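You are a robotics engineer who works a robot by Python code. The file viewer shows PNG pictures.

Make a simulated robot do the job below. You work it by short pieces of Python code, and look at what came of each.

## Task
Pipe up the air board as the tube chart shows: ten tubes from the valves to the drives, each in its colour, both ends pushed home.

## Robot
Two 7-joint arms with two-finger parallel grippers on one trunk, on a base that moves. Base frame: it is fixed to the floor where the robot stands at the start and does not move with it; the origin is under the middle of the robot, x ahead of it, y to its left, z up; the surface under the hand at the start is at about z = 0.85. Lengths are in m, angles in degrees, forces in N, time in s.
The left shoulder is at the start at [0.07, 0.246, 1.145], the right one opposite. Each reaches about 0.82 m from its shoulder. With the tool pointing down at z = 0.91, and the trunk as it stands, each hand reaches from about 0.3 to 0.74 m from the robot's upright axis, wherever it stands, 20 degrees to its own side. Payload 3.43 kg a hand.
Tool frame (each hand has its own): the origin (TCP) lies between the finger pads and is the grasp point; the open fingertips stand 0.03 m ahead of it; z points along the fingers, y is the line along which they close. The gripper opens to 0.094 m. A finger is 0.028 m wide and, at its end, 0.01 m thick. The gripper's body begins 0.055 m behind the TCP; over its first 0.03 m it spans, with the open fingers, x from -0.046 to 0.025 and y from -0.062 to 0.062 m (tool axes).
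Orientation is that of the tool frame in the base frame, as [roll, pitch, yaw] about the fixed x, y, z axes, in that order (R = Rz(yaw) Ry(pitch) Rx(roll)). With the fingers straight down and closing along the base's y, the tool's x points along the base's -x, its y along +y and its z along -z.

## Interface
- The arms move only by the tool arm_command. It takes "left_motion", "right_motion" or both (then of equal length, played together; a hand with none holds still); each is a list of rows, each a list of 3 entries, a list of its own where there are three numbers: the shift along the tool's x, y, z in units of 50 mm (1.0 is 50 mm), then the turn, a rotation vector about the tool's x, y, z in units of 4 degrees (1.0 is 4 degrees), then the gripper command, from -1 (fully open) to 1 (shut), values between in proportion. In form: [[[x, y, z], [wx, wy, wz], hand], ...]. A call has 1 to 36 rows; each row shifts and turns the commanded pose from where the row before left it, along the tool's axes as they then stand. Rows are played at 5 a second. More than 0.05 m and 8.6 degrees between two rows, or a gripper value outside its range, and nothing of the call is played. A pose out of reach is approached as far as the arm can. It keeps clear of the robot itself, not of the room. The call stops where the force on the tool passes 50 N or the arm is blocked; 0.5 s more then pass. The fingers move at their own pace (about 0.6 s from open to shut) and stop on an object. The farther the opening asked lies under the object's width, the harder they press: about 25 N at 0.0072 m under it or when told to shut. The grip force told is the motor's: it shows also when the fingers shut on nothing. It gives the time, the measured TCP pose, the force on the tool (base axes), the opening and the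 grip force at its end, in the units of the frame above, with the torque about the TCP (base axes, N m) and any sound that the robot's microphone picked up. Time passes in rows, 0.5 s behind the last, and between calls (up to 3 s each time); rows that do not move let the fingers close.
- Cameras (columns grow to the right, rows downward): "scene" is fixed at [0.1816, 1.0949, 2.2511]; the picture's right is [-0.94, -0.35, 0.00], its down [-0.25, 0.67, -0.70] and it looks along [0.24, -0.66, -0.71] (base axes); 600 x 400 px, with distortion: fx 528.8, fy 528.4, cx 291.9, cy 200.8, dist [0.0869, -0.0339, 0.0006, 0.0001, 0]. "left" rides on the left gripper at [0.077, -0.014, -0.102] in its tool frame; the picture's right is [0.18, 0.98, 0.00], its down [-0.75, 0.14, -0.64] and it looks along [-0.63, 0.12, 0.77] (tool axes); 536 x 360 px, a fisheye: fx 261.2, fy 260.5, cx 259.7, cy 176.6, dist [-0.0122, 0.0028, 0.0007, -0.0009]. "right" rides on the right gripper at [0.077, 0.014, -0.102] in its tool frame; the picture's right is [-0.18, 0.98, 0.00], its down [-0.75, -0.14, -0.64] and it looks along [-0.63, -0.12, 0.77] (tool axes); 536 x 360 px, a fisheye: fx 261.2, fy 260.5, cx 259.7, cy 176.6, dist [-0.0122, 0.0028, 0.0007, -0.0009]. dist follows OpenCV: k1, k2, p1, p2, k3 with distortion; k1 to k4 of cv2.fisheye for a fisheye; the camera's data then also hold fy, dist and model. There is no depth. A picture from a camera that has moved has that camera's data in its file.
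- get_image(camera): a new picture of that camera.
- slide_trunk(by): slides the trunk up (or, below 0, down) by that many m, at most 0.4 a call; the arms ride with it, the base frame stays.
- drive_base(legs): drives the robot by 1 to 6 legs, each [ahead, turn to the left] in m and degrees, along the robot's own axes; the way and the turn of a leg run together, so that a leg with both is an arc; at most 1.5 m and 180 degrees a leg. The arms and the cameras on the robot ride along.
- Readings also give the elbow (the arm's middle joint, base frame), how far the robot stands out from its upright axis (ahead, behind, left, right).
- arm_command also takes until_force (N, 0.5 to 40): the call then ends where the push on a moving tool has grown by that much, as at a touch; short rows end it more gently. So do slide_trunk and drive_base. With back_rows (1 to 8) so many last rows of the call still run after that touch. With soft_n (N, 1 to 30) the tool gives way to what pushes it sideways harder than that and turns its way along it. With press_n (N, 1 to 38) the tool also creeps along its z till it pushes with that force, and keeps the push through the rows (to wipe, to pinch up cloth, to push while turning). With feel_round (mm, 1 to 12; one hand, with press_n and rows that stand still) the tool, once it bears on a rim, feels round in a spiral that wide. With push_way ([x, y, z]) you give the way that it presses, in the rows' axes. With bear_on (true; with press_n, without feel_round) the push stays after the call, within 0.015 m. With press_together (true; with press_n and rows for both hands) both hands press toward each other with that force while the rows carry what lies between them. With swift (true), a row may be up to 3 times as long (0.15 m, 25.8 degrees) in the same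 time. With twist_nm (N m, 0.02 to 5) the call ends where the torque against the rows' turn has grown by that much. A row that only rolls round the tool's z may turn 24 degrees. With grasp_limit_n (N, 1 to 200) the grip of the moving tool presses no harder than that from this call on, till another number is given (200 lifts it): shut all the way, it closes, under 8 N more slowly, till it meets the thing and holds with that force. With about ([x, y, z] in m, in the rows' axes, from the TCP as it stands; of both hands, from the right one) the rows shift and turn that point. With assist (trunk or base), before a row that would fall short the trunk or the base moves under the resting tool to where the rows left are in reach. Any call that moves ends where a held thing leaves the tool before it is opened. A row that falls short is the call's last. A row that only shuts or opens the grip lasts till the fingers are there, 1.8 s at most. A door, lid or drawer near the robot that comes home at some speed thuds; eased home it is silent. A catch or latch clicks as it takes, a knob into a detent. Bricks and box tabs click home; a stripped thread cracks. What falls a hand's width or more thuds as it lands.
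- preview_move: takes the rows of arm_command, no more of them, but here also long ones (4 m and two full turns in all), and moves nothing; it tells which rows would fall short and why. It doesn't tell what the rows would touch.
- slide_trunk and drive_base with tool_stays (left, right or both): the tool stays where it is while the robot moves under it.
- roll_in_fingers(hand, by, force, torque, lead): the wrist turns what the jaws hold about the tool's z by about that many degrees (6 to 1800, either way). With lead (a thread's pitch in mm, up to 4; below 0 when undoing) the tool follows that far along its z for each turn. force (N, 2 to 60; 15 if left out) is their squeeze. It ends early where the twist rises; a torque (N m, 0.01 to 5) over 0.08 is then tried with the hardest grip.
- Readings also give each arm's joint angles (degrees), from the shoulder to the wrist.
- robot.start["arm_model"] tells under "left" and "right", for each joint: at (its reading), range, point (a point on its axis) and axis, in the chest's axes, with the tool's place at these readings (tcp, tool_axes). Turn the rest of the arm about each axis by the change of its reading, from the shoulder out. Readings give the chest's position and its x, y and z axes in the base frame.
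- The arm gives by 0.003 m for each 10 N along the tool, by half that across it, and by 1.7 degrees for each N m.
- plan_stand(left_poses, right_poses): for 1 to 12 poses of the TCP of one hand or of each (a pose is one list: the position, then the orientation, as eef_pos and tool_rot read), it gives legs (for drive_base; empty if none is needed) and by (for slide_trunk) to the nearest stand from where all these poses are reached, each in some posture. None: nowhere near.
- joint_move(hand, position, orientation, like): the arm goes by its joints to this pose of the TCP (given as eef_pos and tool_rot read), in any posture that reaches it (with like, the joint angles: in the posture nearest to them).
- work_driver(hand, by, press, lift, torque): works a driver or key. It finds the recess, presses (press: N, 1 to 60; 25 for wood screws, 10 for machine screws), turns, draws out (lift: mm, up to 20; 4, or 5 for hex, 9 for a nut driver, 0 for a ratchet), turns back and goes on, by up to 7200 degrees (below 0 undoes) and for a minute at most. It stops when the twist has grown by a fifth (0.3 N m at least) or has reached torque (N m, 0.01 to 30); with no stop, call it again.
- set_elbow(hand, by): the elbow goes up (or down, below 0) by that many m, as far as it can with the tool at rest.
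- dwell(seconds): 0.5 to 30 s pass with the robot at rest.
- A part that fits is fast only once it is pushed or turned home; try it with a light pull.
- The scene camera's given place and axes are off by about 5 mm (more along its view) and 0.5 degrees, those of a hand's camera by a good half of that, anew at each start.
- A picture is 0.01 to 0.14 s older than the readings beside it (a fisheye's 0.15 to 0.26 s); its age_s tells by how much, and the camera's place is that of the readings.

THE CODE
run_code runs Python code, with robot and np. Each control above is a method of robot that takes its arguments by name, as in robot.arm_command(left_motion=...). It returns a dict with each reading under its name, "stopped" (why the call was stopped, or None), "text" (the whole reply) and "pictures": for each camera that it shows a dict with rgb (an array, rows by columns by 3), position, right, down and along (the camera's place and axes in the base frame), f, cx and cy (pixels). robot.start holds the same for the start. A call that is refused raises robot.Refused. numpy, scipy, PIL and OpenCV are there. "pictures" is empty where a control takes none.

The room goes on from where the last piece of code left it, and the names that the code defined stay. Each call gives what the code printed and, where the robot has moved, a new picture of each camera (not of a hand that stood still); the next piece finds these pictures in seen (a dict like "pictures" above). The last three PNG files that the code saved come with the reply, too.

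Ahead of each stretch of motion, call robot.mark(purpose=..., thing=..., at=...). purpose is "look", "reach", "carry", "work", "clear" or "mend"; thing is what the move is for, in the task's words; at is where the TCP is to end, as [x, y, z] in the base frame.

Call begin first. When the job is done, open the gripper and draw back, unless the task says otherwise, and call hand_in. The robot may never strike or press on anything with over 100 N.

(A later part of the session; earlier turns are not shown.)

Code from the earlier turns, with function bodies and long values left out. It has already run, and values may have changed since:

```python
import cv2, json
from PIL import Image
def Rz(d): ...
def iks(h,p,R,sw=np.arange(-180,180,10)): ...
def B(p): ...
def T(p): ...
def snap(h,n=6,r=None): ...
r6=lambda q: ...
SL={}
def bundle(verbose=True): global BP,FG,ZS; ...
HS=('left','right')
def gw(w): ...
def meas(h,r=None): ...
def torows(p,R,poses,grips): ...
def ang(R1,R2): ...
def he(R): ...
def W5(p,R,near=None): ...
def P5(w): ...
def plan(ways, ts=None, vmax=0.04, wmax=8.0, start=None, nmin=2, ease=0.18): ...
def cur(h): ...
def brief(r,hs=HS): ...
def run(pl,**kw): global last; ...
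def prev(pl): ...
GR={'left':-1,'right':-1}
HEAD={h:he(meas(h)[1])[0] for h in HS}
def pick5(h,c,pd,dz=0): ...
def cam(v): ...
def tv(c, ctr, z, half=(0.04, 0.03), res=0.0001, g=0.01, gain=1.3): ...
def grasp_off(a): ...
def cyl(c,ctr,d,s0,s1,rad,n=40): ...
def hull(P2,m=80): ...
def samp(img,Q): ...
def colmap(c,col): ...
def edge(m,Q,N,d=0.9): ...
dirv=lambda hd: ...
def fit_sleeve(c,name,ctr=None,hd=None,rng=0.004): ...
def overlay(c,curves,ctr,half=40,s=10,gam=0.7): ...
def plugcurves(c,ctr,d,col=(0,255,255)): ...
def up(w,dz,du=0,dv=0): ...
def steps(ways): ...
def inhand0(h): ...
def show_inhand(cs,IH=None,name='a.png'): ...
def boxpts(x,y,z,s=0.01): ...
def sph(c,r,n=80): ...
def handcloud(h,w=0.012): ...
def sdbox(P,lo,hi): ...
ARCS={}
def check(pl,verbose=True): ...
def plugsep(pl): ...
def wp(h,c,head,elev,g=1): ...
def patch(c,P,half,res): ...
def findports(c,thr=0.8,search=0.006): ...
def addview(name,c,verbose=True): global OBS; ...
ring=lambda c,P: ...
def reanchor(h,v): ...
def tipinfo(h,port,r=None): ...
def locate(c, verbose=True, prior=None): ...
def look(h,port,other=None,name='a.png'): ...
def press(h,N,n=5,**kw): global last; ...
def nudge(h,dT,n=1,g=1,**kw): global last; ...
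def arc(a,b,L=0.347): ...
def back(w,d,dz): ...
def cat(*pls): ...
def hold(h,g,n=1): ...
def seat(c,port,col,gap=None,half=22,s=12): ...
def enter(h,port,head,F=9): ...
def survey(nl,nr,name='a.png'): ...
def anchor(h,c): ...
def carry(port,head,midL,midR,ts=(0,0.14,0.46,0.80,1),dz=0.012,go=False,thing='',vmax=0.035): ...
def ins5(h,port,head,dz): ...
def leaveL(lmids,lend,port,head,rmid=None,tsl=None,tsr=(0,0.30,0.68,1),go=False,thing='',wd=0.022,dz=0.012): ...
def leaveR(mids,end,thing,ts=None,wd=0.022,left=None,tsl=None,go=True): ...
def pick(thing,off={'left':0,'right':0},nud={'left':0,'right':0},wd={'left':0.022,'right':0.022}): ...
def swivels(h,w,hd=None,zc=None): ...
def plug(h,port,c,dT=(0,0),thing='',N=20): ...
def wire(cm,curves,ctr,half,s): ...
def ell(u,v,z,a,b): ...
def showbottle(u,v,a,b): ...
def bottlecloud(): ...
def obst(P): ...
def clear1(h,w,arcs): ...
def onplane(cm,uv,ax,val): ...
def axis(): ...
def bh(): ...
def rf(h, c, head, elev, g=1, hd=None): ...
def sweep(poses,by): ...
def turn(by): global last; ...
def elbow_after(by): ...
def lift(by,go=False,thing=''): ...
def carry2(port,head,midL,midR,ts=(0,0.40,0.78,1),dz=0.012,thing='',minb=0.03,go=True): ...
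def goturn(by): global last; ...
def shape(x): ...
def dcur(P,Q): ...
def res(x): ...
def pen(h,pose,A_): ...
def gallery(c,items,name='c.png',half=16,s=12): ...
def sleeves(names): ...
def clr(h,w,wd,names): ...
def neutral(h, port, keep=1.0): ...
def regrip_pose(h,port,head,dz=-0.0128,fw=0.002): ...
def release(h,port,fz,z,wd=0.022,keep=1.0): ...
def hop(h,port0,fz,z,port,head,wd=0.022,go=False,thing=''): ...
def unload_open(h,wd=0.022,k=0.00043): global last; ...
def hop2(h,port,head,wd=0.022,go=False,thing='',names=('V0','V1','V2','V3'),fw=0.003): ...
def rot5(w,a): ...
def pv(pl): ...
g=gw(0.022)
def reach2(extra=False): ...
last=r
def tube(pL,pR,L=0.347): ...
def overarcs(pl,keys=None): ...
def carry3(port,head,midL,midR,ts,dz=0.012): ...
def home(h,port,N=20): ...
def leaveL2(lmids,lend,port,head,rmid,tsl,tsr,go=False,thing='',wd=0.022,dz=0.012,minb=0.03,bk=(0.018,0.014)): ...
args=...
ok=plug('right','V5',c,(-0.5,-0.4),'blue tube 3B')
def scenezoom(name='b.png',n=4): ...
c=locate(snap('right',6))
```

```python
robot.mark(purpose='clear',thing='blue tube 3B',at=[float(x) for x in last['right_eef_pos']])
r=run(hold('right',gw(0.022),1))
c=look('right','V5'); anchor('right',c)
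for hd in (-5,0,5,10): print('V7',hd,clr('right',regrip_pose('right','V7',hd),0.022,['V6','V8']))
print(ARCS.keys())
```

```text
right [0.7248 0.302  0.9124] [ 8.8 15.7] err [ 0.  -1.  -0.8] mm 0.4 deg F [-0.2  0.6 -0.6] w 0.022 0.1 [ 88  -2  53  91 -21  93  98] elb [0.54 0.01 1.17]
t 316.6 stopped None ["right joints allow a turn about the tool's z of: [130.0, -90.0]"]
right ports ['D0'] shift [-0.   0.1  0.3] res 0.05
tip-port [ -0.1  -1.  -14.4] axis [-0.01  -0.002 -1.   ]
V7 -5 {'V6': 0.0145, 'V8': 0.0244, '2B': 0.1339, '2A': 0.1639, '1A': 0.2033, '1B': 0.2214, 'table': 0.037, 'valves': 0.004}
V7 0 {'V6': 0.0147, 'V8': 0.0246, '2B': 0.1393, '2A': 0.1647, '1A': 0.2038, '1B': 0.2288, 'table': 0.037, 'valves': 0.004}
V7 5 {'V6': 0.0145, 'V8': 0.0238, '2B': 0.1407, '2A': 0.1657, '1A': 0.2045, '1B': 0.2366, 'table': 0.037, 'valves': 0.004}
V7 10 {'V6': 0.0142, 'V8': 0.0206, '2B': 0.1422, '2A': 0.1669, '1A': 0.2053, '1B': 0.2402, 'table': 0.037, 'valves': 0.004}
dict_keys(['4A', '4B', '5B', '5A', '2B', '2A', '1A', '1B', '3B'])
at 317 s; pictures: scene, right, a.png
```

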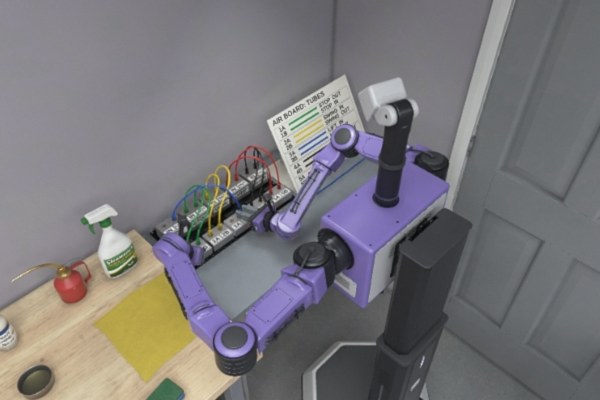

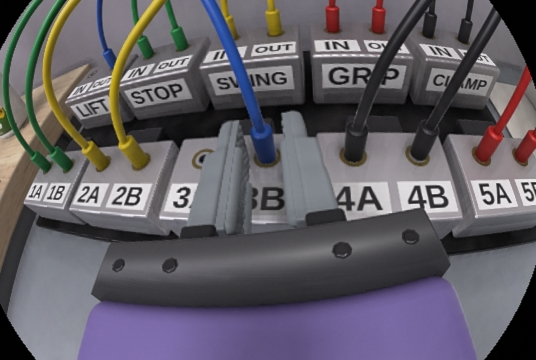

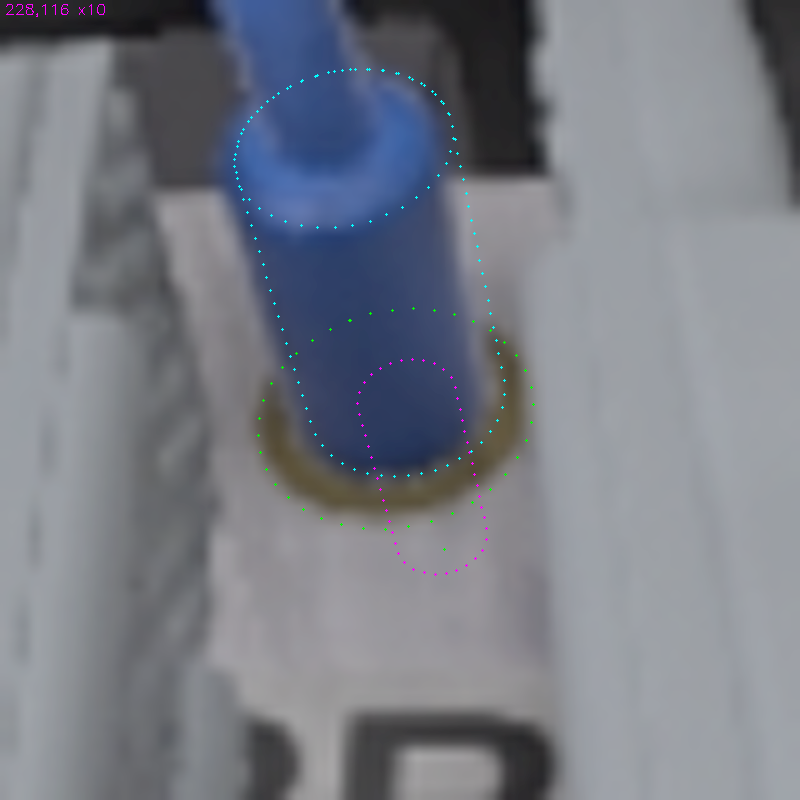

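```python
if hop2('right','V7',5,go=True,thing='black tube 4B',names=('V5','V6','V7','V8'),fw=0.004):
    c=look('right','V7')
```

```text
11 rows {'r-fing-valves': (0.003, 1), 'r-arc-4A': (0.017, 11), 'r-arc-4B': (0.008, 9), 'r-arc-5A': (0.023, 11), 'r-arc-3B': (0.008, 1), 'hands': (0.226, 1)}
11 every row is in reach
[0.0055, 0.0123, 0.0195, 0.019, 0.0236, 0.0193, 0.0155, 0.0096, 0.005, 0.0056, 0.0056]
right [0.7286 0.2115 0.914 ] [ 5.  15.1] err [ 0.1  0.6 -0.7] mm 0.2 deg F [ 0.8  0.5 -0.8] w 0.022 0.0 [ 93  10  47 103 -26  96 102] elb [ 0.54 -0.05  1.19]
t 319.1 stopped None ["right joints allow a turn about the tool's z of: [140.0, -110.0]"]
right ports ['V4'] shift [-2.1  0.7 -0.5] res 0.16
tip-port [  1.3   1.6 -14.3] axis [-0.002 -0.001 -1.   ]
at 319 s; pictures: scene, right, a.png
```

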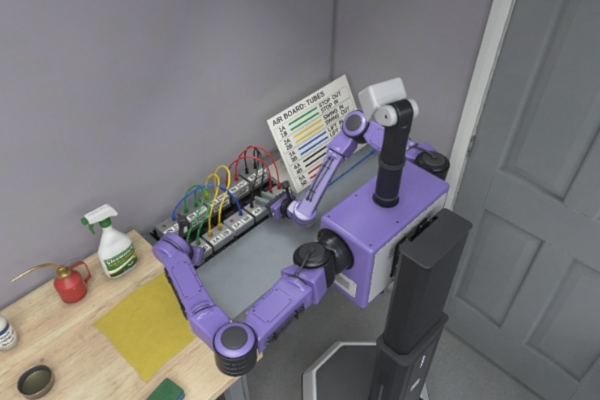

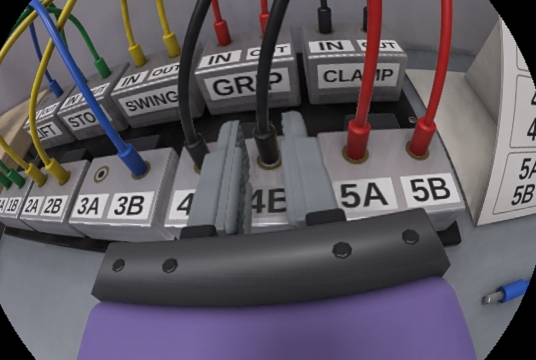

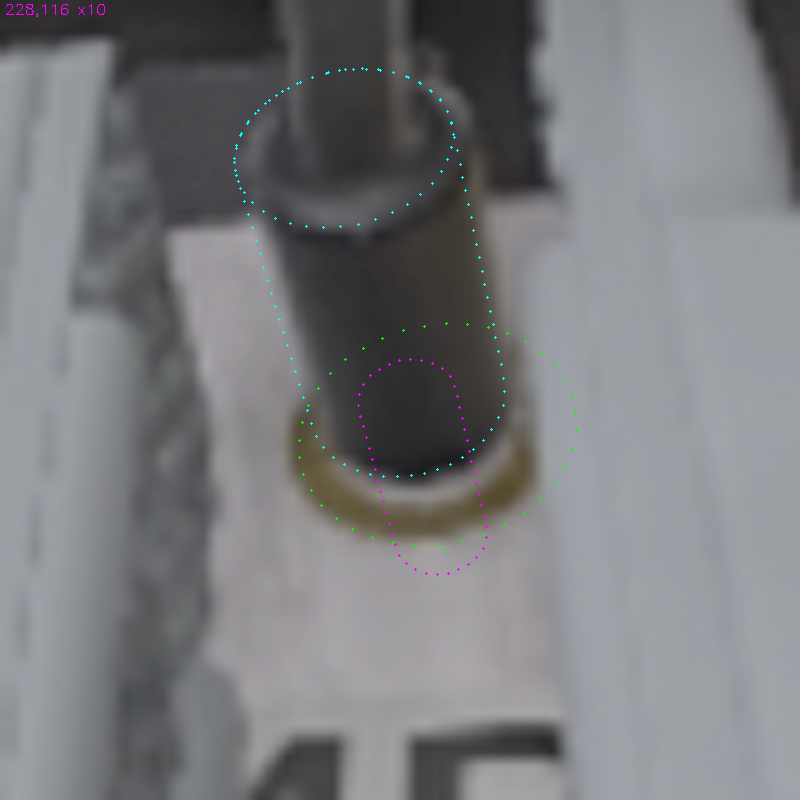

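```python
anchor('right',c); G_=regrip_pose('right','V7',5,dz=-0.0118,fw=0.002); G_[1]+=0.0005
robot.mark(purpose='mend',thing='black tube 4B',at=[float(x) for x in B(G_[:3])])
r=run(steps({'right':[G_+[gw(0.022)],G_+[gw(0.018)],G_+[1]]}))
if 0.0095<r['right_gripper_width']<0.0125:
    c=look('right','V7',name='b.png')
    r=press('right',20,8)
    c=look('right','V7')
```

```text
right [0.7286 0.2107 0.9182] [ 5.1 15.4] err [ 2.2 -0.5  2.5] mm 0.3 deg F [-0.3 -0.  -0.4] w 0.0111 25.1 [ 93  10  48 103 -25  95 102] elb [ 0.54 -0.06  1.19]
t 320.1 stopped None ["right joints allow a turn about the tool's z of: [140.0, -110.0]"]
right ports ['V4'] shift [-0.6 -0.2 -0.7] res 0.08
tip-port [  4.1   0.1 -10.8] axis [-0.008  0.004 -1.   ]
right [0.7279 0.2115 0.9146] [ 4.9 14.1]  F [ 0.  -2.6 21.2] w 0.0111 24.5 [ 92   9  47 102 -27  96 102] elb [ 0.54 -0.05  1.19]
t 321.9 stopped None ["right joints allow a turn about the tool's z of: [140.0, -110.0]"]
right ports ['V4'] shift [ 0.2 -0.2 -0.1] res 0.03
tip-port [  4.1   0.  -12.5] axis [ 0.016  0.006 -1.   ]
at 322 s; pictures: scene, right, b.png, a.png
```

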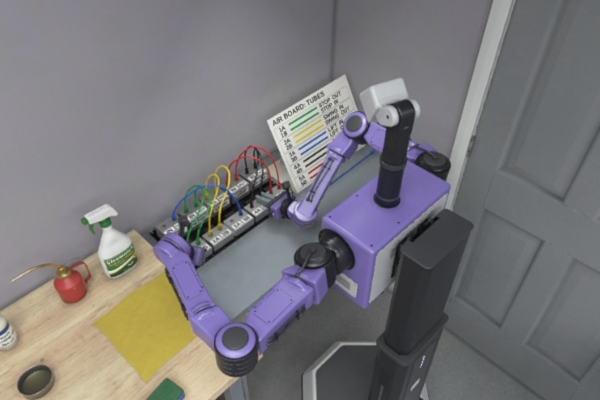

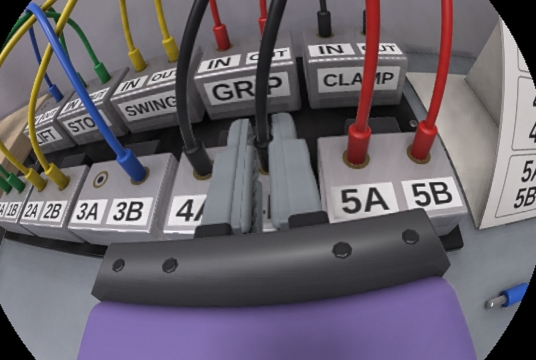

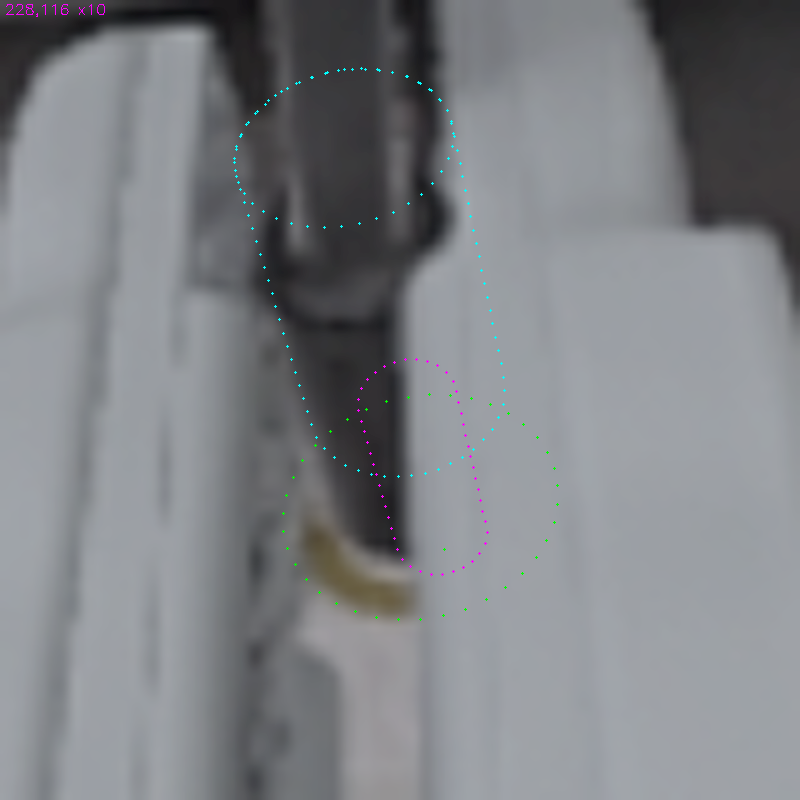

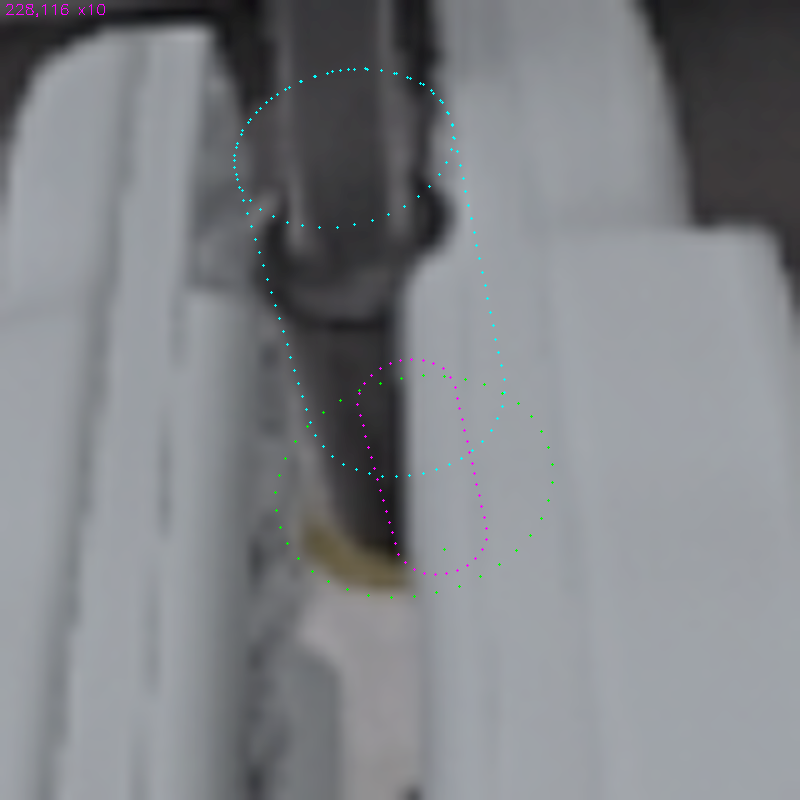

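```python
r=unload_open('right',k=0.00045)
c=look('right','V7'); anchor('right',c)
gallery(c,(('V5','blu'),('V6','blk'),('V7','blk'),('V8','red'),('V9','red'),('D7','red'),('D8','blk'),('D9','blk')),half=24,s=8)
preL=pick5('left',T(SL['blu1L']),90,0.04); preR=pick5('right',T(SL['blu1R']),-90,0.04)
for hb in (-12,-20):
    print('=== hb',hb)
    print('L pick'); swivels('left',up(preL,-0.04,0)[:5],hb); print('R pick'); swivels('right',up(preR,-0.04,0)[:5],hb)
    print('L D0'); swivels('left',ins5('left','D0',-28,-0.016),hb); print('R V4'); swivels('right',ins5('right','V4',10,-0.016),hb)
```

```text
right [0.7281 0.2121 0.9165] [ 4.8 15. ]  F [0.5 0.3 0.1] w 0.0219 0.0 [ 93  10  47 103 -25  96 102] elb [ 0.54 -0.05  1.19]
t 323.0 stopped None ["right joints allow a turn about the tool's z of: [140.0, -120.0]"]
right ports ['V4'] shift [ 0.  -0.2 -0.2] res 0.03
tip-port [  4.2   0.5 -11.2] axis [-0.001  0.    -1.   ]
=== hb -12
L pick
  sw -30 mg 1 [ 66 -22 105  36   2 132 -71] elb [0.51 0.27 1.1 ] chest 0.16
  sw -15 mg 2 [ 72 -21  93  36  21 126 -65] elb [0.51 0.27 1.12] chest 0.17
  sw 0 mg 2 [ 77 -21  81  36  39 119 -59] elb [0.52 0.27 1.13] chest 0.17
  sw 15 mg 0 [ 82 -22  69  36  57 113 -56] elb [0.52 0.26 1.15] chest 0.17
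R pick
  sw -30 mg 7 [  45   45  139   75    3  116 -127] elb [ 0.32 -0.26  1.06] chest 0.28
  sw -15 mg 27 [  56   51  119   75   21  107 -117] elb [ 0.32 -0.27  1.1 ] chest 0.3
  sw 0 mg 51 [  71   54   96   75   37   97 -108] elb [ 0.33 -0.28  1.14] chest 0.31
  sw 15 mg 69 [  88   53   71   75   53   87 -101] elb [ 0.34 -0.28  1.18] chest 0.31
  sw 30 mg 69 [101  48  50  75  69  76 -96] elb [ 0.36 -0.27  1.22] chest 0.31
  sw 45 mg 60 [110  41  32  75  86  66 -94] elb [ 0.38 -0.25  1.25] chest 0.29
  sw 60 mg 54 [115  32  17  75 104  56 -95] elb [ 0.4  -0.23  1.28] chest 0.27
  sw 75 mg 40 [ 117   22    5   75  123   48 -100] elb [ 0.42 -0.19  1.29] chest 0.25
  sw 90 mg 17 [ 117   13   -6   75  146   43 -110] elb [ 0.44 -0.15  1.3 ] chest 0.23
L D0
  sw 15 mg 17 [  53   82   99   90 -146   10 -137] elb [0.42 0.71 1.16] chest 0.36
  sw 30 mg 6 [ 110   76   33   90 -112   20 -165] elb [0.44 0.7  1.2 ] chest 0.35
R V4
  sw -75 mg 5 [ 24 -17 117  70 -64  55  52] elb [0.34 0.05 0.96] chest 0.13
  sw -60 mg 9 [ 32 -14 108  70 -58  62  57] elb [0.37 0.03 0.97] chest 0.13
  sw -45 mg 11 [ 42 -12  98  70 -52  68  63] elb [0.4  0.01 0.99] chest 0.14
  sw -30 mg 11 [ 51 -11  88  70 -45  73  70] elb [0.42 0.   1.02] chest 0.15
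  sw -15 mg 10 [ 60 -12  78  70 -37  76  77] elb [0.45 0.01 1.05] chest 0.16
  sw 0 mg 7 [ 69 -15  68  70 -29  78  85] elb [0.46 0.01 1.09] chest 0.17
  sw 15 mg 3 [ 78 -19  59  70 -20  79  94] elb [0.47 0.03 1.13] chest 0.18
=== hb -20
L pick
  sw -60 mg 2 [ 50 -12 131  56 -51 161 -97] elb [0.51 0.27 1.03] chest 0.15
  sw -45 mg 12 [ 56  -8 119  56 -26 152 -82] elb [0.53 0.28 1.05] chest 0.17
  sw -30 mg 17 [ 63  -5 107  56  -2 141 -69] elb [0.55 0.29 1.08] chest 0.18
  sw -15 mg 19 [ 71  -4  95  56  20 131 -58] elb [0.57 0.29 1.11] chest 0.19
  sw 0 mg 19 [ 78  -4  82  56  40 121 -50] elb [0.57 0.29 1.14] chest 0.2
  sw 15 mg 17 [ 86  -6  70  56  58 111 -44] elb [0.58 0.28 1.17] chest 0.2
  sw 30 mg 13 [ 92  -9  58  56  76 102 -41] elb [0.57 0.27 1.19] chest 0.2
  sw 45 mg 9 [ 98 -14  46  56  94  94 -41] elb [0.56 0.25 1.22] chest 0.2
  sw 60 mg 3 [103 -19  34  56 111  88 -42] elb [0.54 0.23 1.24] chest 0.19
R pick
  sw -45 mg 3 [  50   27  144   63  -11  118 -136] elb [ 0.33 -0.22  1.04] chest 0.24
  sw -30 mg 19 [  57   33  128   63    6  112 -127] elb [ 0.32 -0.24  1.07] chest 0.26
  sw -15 mg 36 [  65   37  110   63   23  104 -118] elb [ 0.32 -0.25  1.1 ] chest 0.27
  sw 0 mg 55 [  76   38   91   63   39   96 -111] elb [ 0.33 -0.26  1.14] chest 0.28
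  sw 15 mg 60 [  86   37   72   63   56   87 -105] elb [ 0.34 -0.26  1.17] chest 0.28
  sw 30 mg 56 [  95   33   55   63   72   78 -102] elb [ 0.35 -0.25  1.2 ] chest 0.28
  sw 45 mg 50 [ 102   28   39   63   89   69 -100] elb [ 0.37 -0.23  1.23] chest 0.27
  sw 60 mg 43 [ 107   21   24   63  107   61 -101] elb [ 0.38 -0.21  1.25] chest 0.25
  sw 75 mg 35 [ 110   13   11   63  126   54 -106] elb [ 0.4  -0.18  1.27] chest 0.24
  sw 90 mg 17 [ 110    4   -2   63  147   50 -113] elb [ 0.42 -0.15  1.27] chest 0.22
L D0
  sw -75 mg 7 [   1   19 -140   95   46   70  -72] elb [0.39 0.53 0.93] chest 0.24
  sw -60 mg 1 [  -7   28 -146   95   58   58  -64] elb [0.38 0.57 0.95] chest 0.26
  sw -45 mg 4 [166 142  29  95  71  46 -57] elb [0.37 0.62 0.98] chest 0.28
  sw -30 mg 11 [159 131  24  95  84  34 -53] elb [0.37 0.66 1.02] chest 0.31
  sw -15 mg 18 [151 120  21  95 102  22 -55] elb [0.38 0.68 1.06] chest 0.33
  sw 0 mg 26 [141 109  21  95 138  12 -75] elb [0.39 0.7  1.11] chest 0.35
  sw 15 mg 12 [ 119   99   33   95 -152   11 -135] elb [0.42 0.71 1.16] chest 0.36
  sw 30 mg 7 [  14   96  128   95 -116   21 -165] elb [0.44 0.7  1.21] chest 0.37
R V4
  sw -60 mg 0 [ 33 -22 104  61 -56  56  60] elb [0.34 0.04 0.99] chest 0.11
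  sw -45 mg 2 [ 42 -21  94  61 -50  61  66] elb [0.37 0.03 1.  ] chest 0.12
  sw -30 mg 2 [ 50 -21  85  61 -42  65  72] elb [0.39 0.02 1.03] chest 0.13
  sw -15 mg 0 [ 59 -22  75  61 -34  68  79] elb [0.41 0.02 1.06] chest 0.14
at 323 s; pictures: scene, right, a.png, c.png
```

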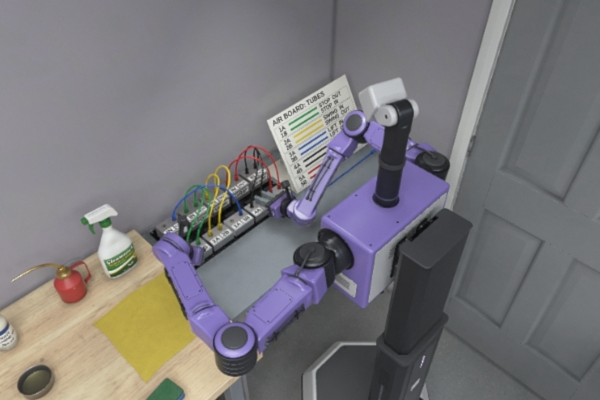

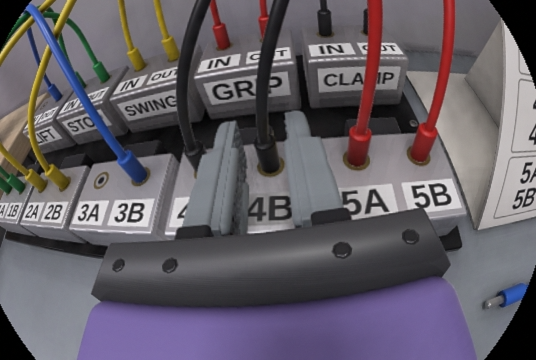

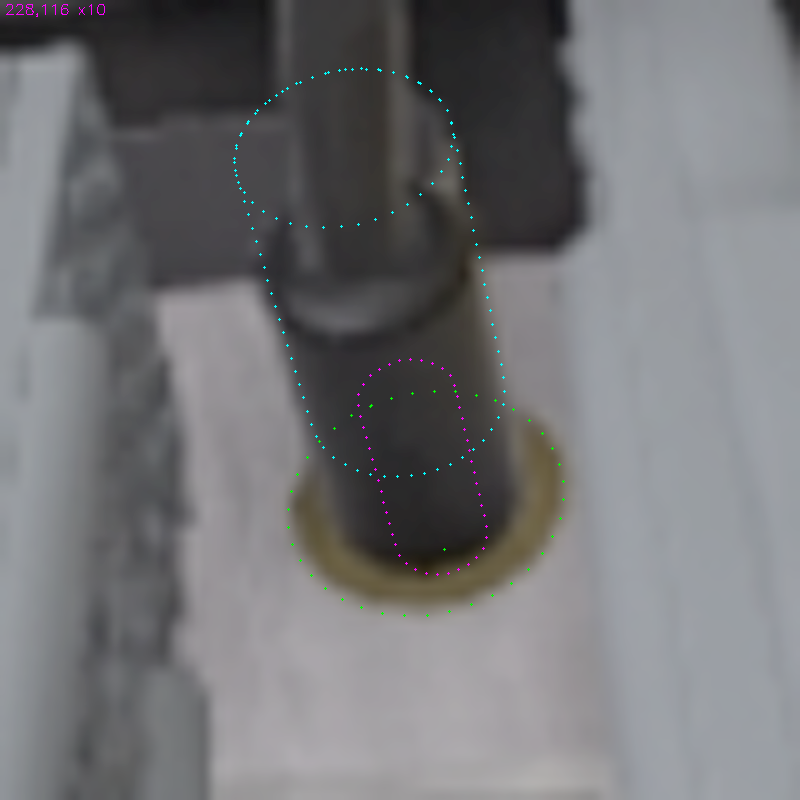

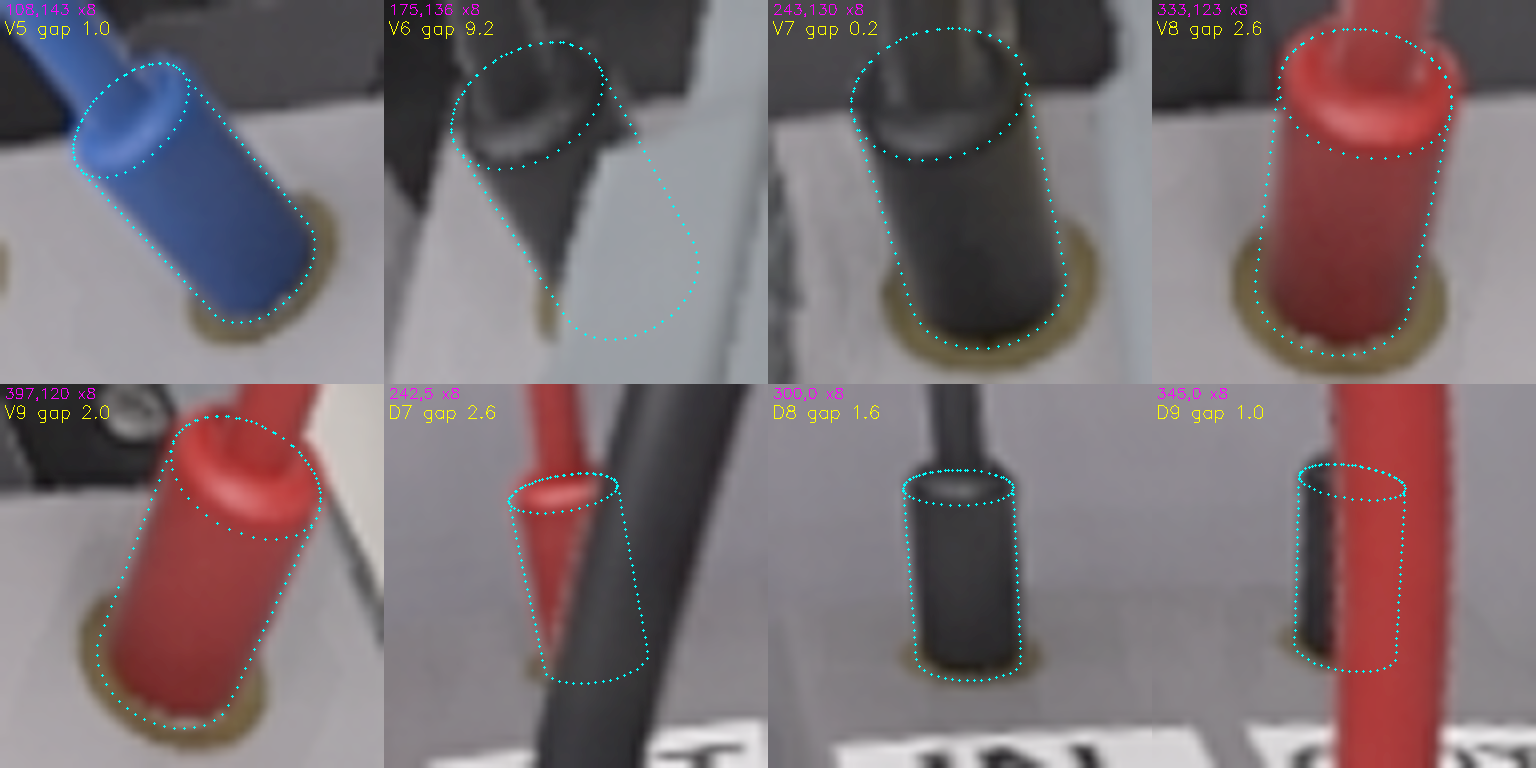

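```python
BY=-24.0
def elb(h,w,sws=(0,15,30)):
    ch=np.array(last['chest position']); Rc=Rz(last['robot x, y, heading'][2]); p,R=P5(w); out={}
    for s,q,mg,E,W_ in iks(h,Rc.T@(p-ch),Rc.T@R,np.array(sws)):
        if q[5]>0: out[s]=T(ch+Rc@E)
    return out
def minv(e,by): return round(float(min((Rz(a)@np.r_[e[:2]-axis(),0])[1]+axis()[1] for a in np.linspace(0,by,9))),3)
for c_ in ((0.46,-0.255,0.95),(0.52,-0.24,0.97),(0.52,-0.20,0.97),(0.54,-0.26,1.0),(0.54,-0.30,1.0)):
    for hd,el in ((110,100),(105,90)):
        w=rf('right',c_,hd,el,g); o=sweep({'right':P5(w),'left':P5(rf('left',(0.47,0.09,0.95),-72,104,g))},BY)
        print(c_,hd,el,{int(s):minv(e,BY) for s,e in elb('right',w).items()})
for hb in (0,5,10):
    print('L D0',hb); swivels('left',ins5('left','D0',-28,-0.016),hb)
```

```text
sweep {}
(0.46, -0.255, 0.95) 110 100 {0: -0.316, 15: -0.309, 30: -0.288}
sweep {}
(0.46, -0.255, 0.95) 105 90 {0: -0.319, 15: -0.313, 30: -0.293}
sweep {}
(0.52, -0.24, 0.97) 110 100 {0: -0.301, 15: -0.294, 30: -0.273}
sweep {}
(0.52, -0.24, 0.97) 105 90 {0: -0.306, 15: -0.3, 30: -0.28}
sweep {'hands': (0.037, 1)}
(0.52, -0.2, 0.97) 110 100 {0: -0.288, 15: -0.281, 30: -0.26}
sweep {}
(0.52, -0.2, 0.97) 105 90 {0: -0.296, 15: -0.289, 30: -0.269}
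sweep {}
(0.54, -0.26, 1.0) 110 100 {0: -0.301, 15: -0.293, 30: -0.273}
sweep {}
(0.54, -0.26, 1.0) 105 90 {0: -0.305, 15: -0.298, 30: -0.278}
sweep {}
(0.54, -0.3, 1.0) 110 100 {0: -0.31, 15: -0.302, 30: -0.282}
sweep {}
(0.54, -0.3, 1.0) 105 90 {0: -0.312, 15: -0.305, 30: -0.286}
L D0 0
  sw -15 mg 16 [ 39  56 130  79 104  20 -52] elb [0.38 0.69 1.07] chest 0.31
  sw 0 mg 24 [ 56  60 105  79 140  11 -72] elb [0.39 0.71 1.11] chest 0.32
  sw 15 mg 10 [  77   60   76   79 -153   11 -127] elb [0.41 0.71 1.15] chest 0.32
  sw 30 mg 15 [  94   56   50   79 -116   18 -156] elb [0.43 0.69 1.19] chest 0.32
  sw 45 mg 7 [ 105   48   31   79 -102   29 -165] elb [0.45 0.67 1.22] chest 0.31
  sw 60 mg 4 [ 110   39   16   79  -93   39 -167] elb [0.48 0.64 1.25] chest 0.29
  sw 75 mg 5 [ 112   29    4   79  -86   49 -167] elb [0.5  0.61 1.27] chest 0.27
  sw 90 mg 6 [ 112   19   -7   79  -80   59 -165] elb [0.51 0.56 1.27] chest 0.25
L D0 5
  sw -30 mg 7 [ 39  43 139  73  88  30 -53] elb [0.37 0.67 1.03] chest 0.27
  sw -15 mg 26 [ 49  49 120  73 108  20 -56] elb [0.38 0.69 1.07] chest 0.29
  sw 0 mg 20 [ 63  52  98  73 143  13 -75] elb [0.39 0.7  1.11] chest 0.3
  sw 15 mg 4 [  78   51   74   73 -160   12 -120] elb [0.41 0.7  1.15] chest 0.31
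  sw 30 mg 23 [  91   47   53   73 -123   19 -149] elb [0.42 0.69 1.18] chest 0.3
  sw 45 mg 13 [ 100   40   35   73 -105   28 -159] elb [0.44 0.67 1.22] chest 0.29
  sw 60 mg 10 [ 106   32   20   73  -95   37 -162] elb [0.46 0.64 1.24] chest 0.28
  sw 75 mg 9 [ 108   22    7   73  -87   47 -162] elb [0.48 0.6  1.25] chest 0.26
  sw 90 mg 11 [ 109   13   -4   73  -80   56 -161] elb [0.5  0.56 1.26] chest 0.24
L D0 10
  sw -30 mg 15 [ 47  36 131  66  92  30 -57] elb [0.37 0.66 1.04] chest 0.26
  sw -15 mg 33 [ 56  40 113  66 113  22 -62] elb [0.38 0.68 1.07] chest 0.27
  sw 0 mg 17 [ 67  42  94  66 147  15 -80] elb [0.39 0.68 1.11] chest 0.28
  sw 30 mg 32 [  89   38   55   66 -131   20 -140] elb [0.42 0.67 1.18] chest 0.29
  sw 45 mg 20 [  97   32   38   66 -111   27 -151] elb [0.43 0.66 1.2 ] chest 0.28
  sw 60 mg 16 [ 102   24   24   66  -99   36 -155] elb [0.45 0.63 1.23] chest 0.26
  sw 75 mg 15 [ 104   16   10   66  -90   45 -156] elb [0.47 0.6  1.24] chest 0.25
  sw 90 mg 16 [ 105    7   -2   66  -82   54 -155] elb [0.48 0.56 1.24] chest 0.23
at 323 s; pictures: none, as the robot has not moved
```

```python
TL=rf('left',(0.48,0.075,0.95),-68,106,g); TR=rf('right',(0.52,-0.265,0.96),111,102,g)
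w=list(W5(*cur('right'),HEAD['right'])); w0=list(W5(*cur('left'),HEAD['left']))+[GR['left']]
pl=plan({'left':[w0,[0.61,0.47,1.02,-63,82,g],TL],'right':[back(w,0.04,0.014)+[g],[0.665,0.10,0.985,50,48,g],[0.68,0.0,0.995,92,86,g],TR]},ts={'left':[0,0.3,0.68,1],'right':[0,0.15,0.48,0.78,1]},vmax=0.04,wmax=8)
o=check(pl); tx=pv(pl); print(tx); o2=sweep({h:pl[h]['poses'][-1] for h in HS},BY)
if 'every row' in tx and o['hands'][0]>0.035 and min(v[0] for k,v in o.items() if 'chart' in k)>0.02:
    robot.mark(purpose='reach',thing='blue tube 3A',at=[float(x) for x in B(preR[:3])]); run(pl)
    print([elbow_after(a) for a in np.linspace(0,BY,4)],last['stands out'])
```

```text
21 rows {'r-fing-valves': (0.009, 1), 'r-arc-4A': (0.017, 1), 'r-arc-4B': (0.008, 1), 'r-arc-5A': (0.028, 1), 'hands': (0.085, 21)}
every row is in reach
sweep {'l-arc-4A': (0.035, 3), 'l-arc-4B': (0.03, 4), 'l-arc-5B': (0.039, 8), 'l-arc-5A': (0.034, 6), 'r-fing-chart': (0.039, 1)}
left [0.6616 0.287  0.9772] [-67.6 106. ] err [-0.8 -2.  -1. ] mm 0.2 deg F [-0.9 -0.3 -0.4] w 0.0223 0.0 [ 90  20  84  88  47 125 -43] elb [0.53 0.54 1.19]
right [ 0.7009 -0.0315  0.9858] [111.6 102. ] err [ 4.4 -0.  -1.8] mm 0.3 deg F [-0.  -0.1 -0.8] w 0.0219 0.0 [143  -9  -1 102   5 -43  89] elb [0.45 0.02 1.41]
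t 327.8 stopped None ["left joints allow a turn about the tool's z of: [140.0, -240.0]", "right joints allow a turn about the tool's z of: [40.0, -320.0]"]
[array([0.447, 0.022, 1.41 ]), array([ 0.416, -0.013,  1.41 ]), array([ 0.381, -0.044,  1.41 ]), array([ 0.342, -0.07 ,  1.41 ])] [0.57, 0.272, 0.381, 0.309]
at 328 s; pictures: scene, right, left
```

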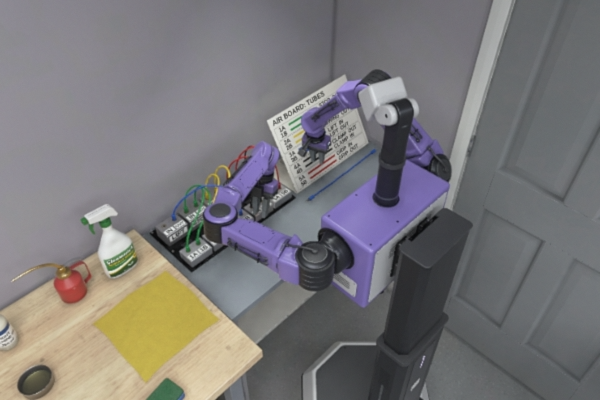

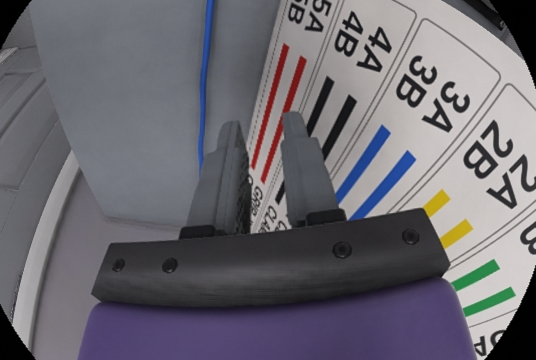

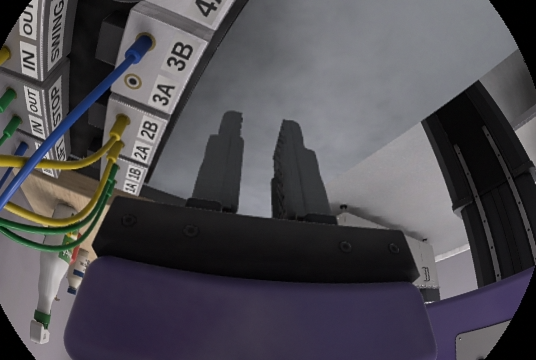

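```python
robot.mark(purpose='reach',thing='blue tube 3A',at=[float(x) for x in B(preR[:3])])
turn(BY)
pl=plan({'left':[preL+[g]],'right':[preR+[g]]},vmax=.03,wmax=6); o=check(pl)
p2={h:dict(rows=torows(*pl[h]['poses'][-1],[P5(up(w_,-0.04,0))],[g])) for h,w_ in (('left',preL),('right',preR))}
tx=robot.preview_move(**{h+'_motion':pl[h]['rows']+p2[h]['rows'] for h in HS})['text']; print(tx)
if 'every row' in tx:
    run(pl); survey('blu1L','blu1R'); print(last['stands out'])
```

```text
left [0.6461 0.0886 0.9773] [-91.3 106.1]  F [0.4 1.2 0.1] w 0.0223 0.0 [ 90  20  84  88  47 125 -42] elb [0.63 0.37 1.2 ]
right [ 0.5542 -0.2189  0.9865] [ 87.7 102. ]  F [ 1.1 -0.2 -0.7] w 0.0219 0.0 [143  -9  -1 102   5 -43  89] elb [ 0.34 -0.07  1.41]
t 329.6 stopped None []
base heading -23.8 [0.18  0.223] [0.571, 0.272, 0.382, 0.309]
8 rows {'hands': (0.071, 4)}
every row is in reach
left [0.654  0.0347 0.9247] [-90.1 109.8] err [0.4 0.5 1.7] mm 0.3 deg F [ 0.8  0.4 -0.8] w 0.0223 0.1 [ 85   4  80  67  46 122 -45] elb [0.61 0.3  1.17]
right [ 0.6581 -0.3128  0.9224] [ 90.1 104.8] err [-0.4 -1.6 -0.2] mm 0.2 deg F [ 0.1 -0.2  0.6] w 0.0219 0.0 [113  -3  -6  60   6 -56  88] elb [ 0.4  -0.13  1.28]
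t 331.8 stopped None ["left joints allow a turn about the tool's z of: [130.0, -250.0]", "right joints allow a turn about the tool's z of: [100.0, -290.0]"]
blu1L [0.6542 0.0487 0.8556] 91.1 score 4.8 moved [0.5 1.2 0. ] pose-cmd [0.2 0.7 1.4]
blu1R [ 0.6593 -0.3221  0.8556] -89.2 score 5.6 moved [0.8 0.1 0. ] pose-cmd [-0.6 -1.5  0.2]
[0.702, 0.272, 0.311, 0.329]
at 332 s; pictures: scene, right, left, a.png
```

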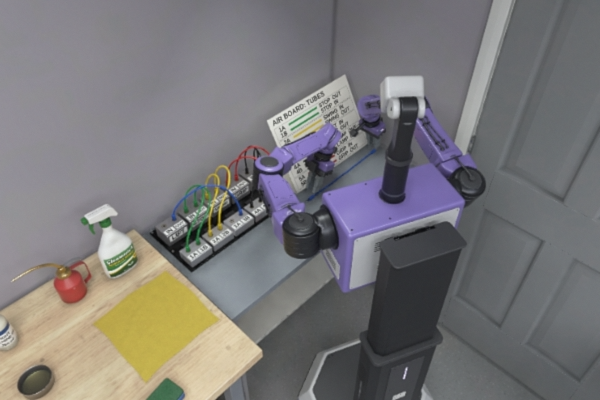

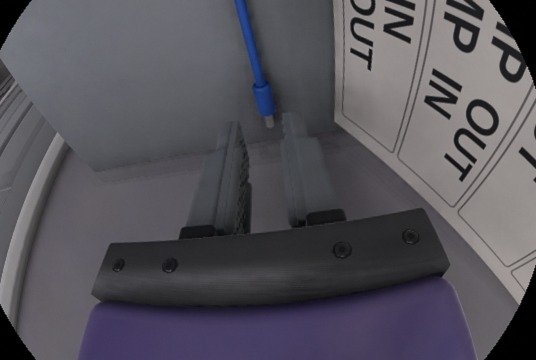

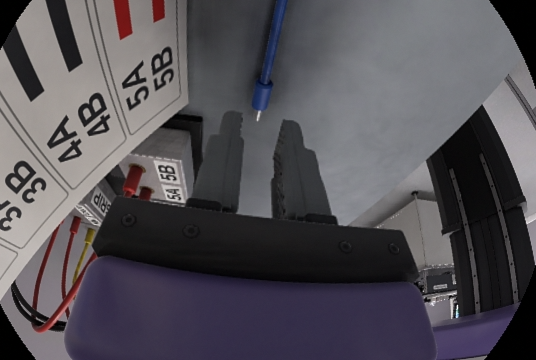

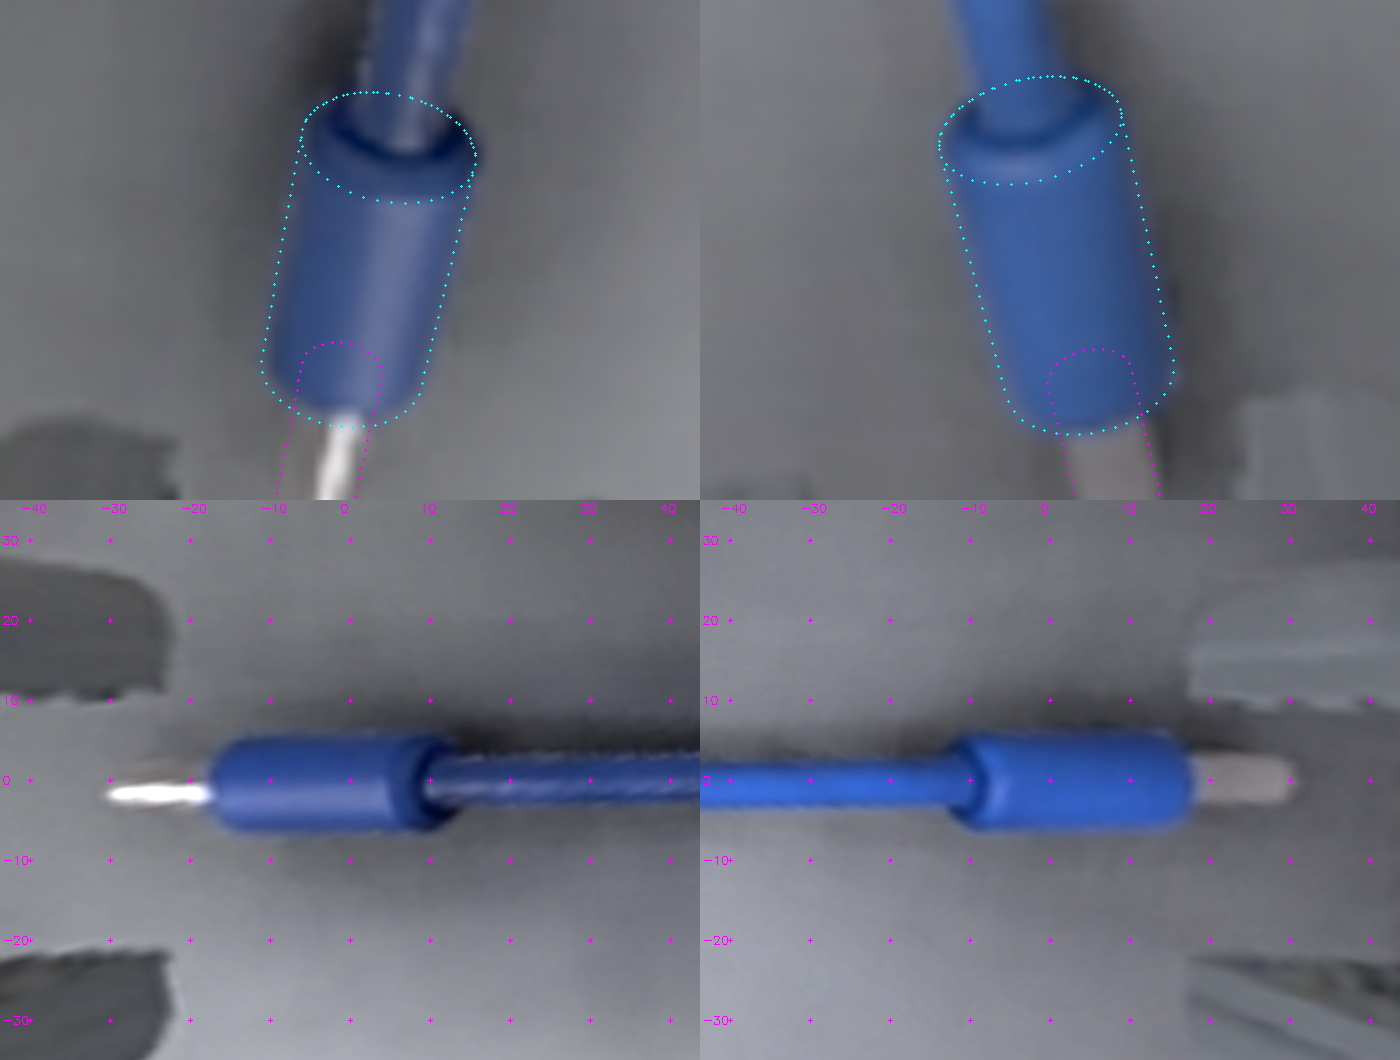

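```python
ok=pick('blue tube 3A'); print(ok)
show_inhand([locate(snap(h,4),False) for h in HS])
BY=30.0
o2=lift(BY,False,'blue tube 3A')
```

```text
left [0.6555 0.0345 0.8824] [-88.7 110.1] err [ 1.1 -1.  -0.1] mm 0.3 deg F [-0.7  0.6  3.2] w 0.0223 0.1 [ 80   3  79  62  46 118 -44] elb [0.6  0.29 1.15]
right [ 0.6594 -0.3098  0.884 ] [ 90.6 105.2] err [0.2 1.  1.4] mm 0.5 deg F [0.3 0.  0.6] w 0.0219 0.1 [107  -4  -7  56   5 -52  87] elb [ 0.41 -0.13  1.25]
t 333.3 stopped None ["left joints allow a turn about the tool's z of: [130.0, -260.0]", "right joints allow a turn about the tool's z of: [100.0, -290.0]"]
left [0.6556 0.0343 0.8824] [-88.7 110.1] err [ 1.1 -1.2 -0.1] mm 0.2 deg F [1.2 0.5 3.7] w 0.0113 24.8 [ 80   3  79  62  46 118 -44] elb [0.6  0.29 1.15]
right [ 0.6592 -0.3097  0.884 ] [ 90.6 105.2] err [0.  1.2 1.4] mm 0.5 deg F [ 0.6  0.3 -0.4] w 0.0112 25.3 [107  -4  -7  57   5 -52  87] elb [ 0.41 -0.13  1.25]
t 334.0 stopped None ["left joints allow a turn about the tool's z of: [130.0, -260.0]", "right joints allow a turn about the tool's z of: [100.0, -290.0]"]
True
9 rows {'l-fing-table': (0.013, 1), 'r-fing-table': (0.013, 1), 'hands': (0.083, 1)}
sep [0.347, 0.345, 0.341, 0.337, 0.334, 0.332, 0.332, 0.333, 0.334]
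9 every row is in reach
sweep {}
at 334 s; pictures: scene, right, left, a.png
```

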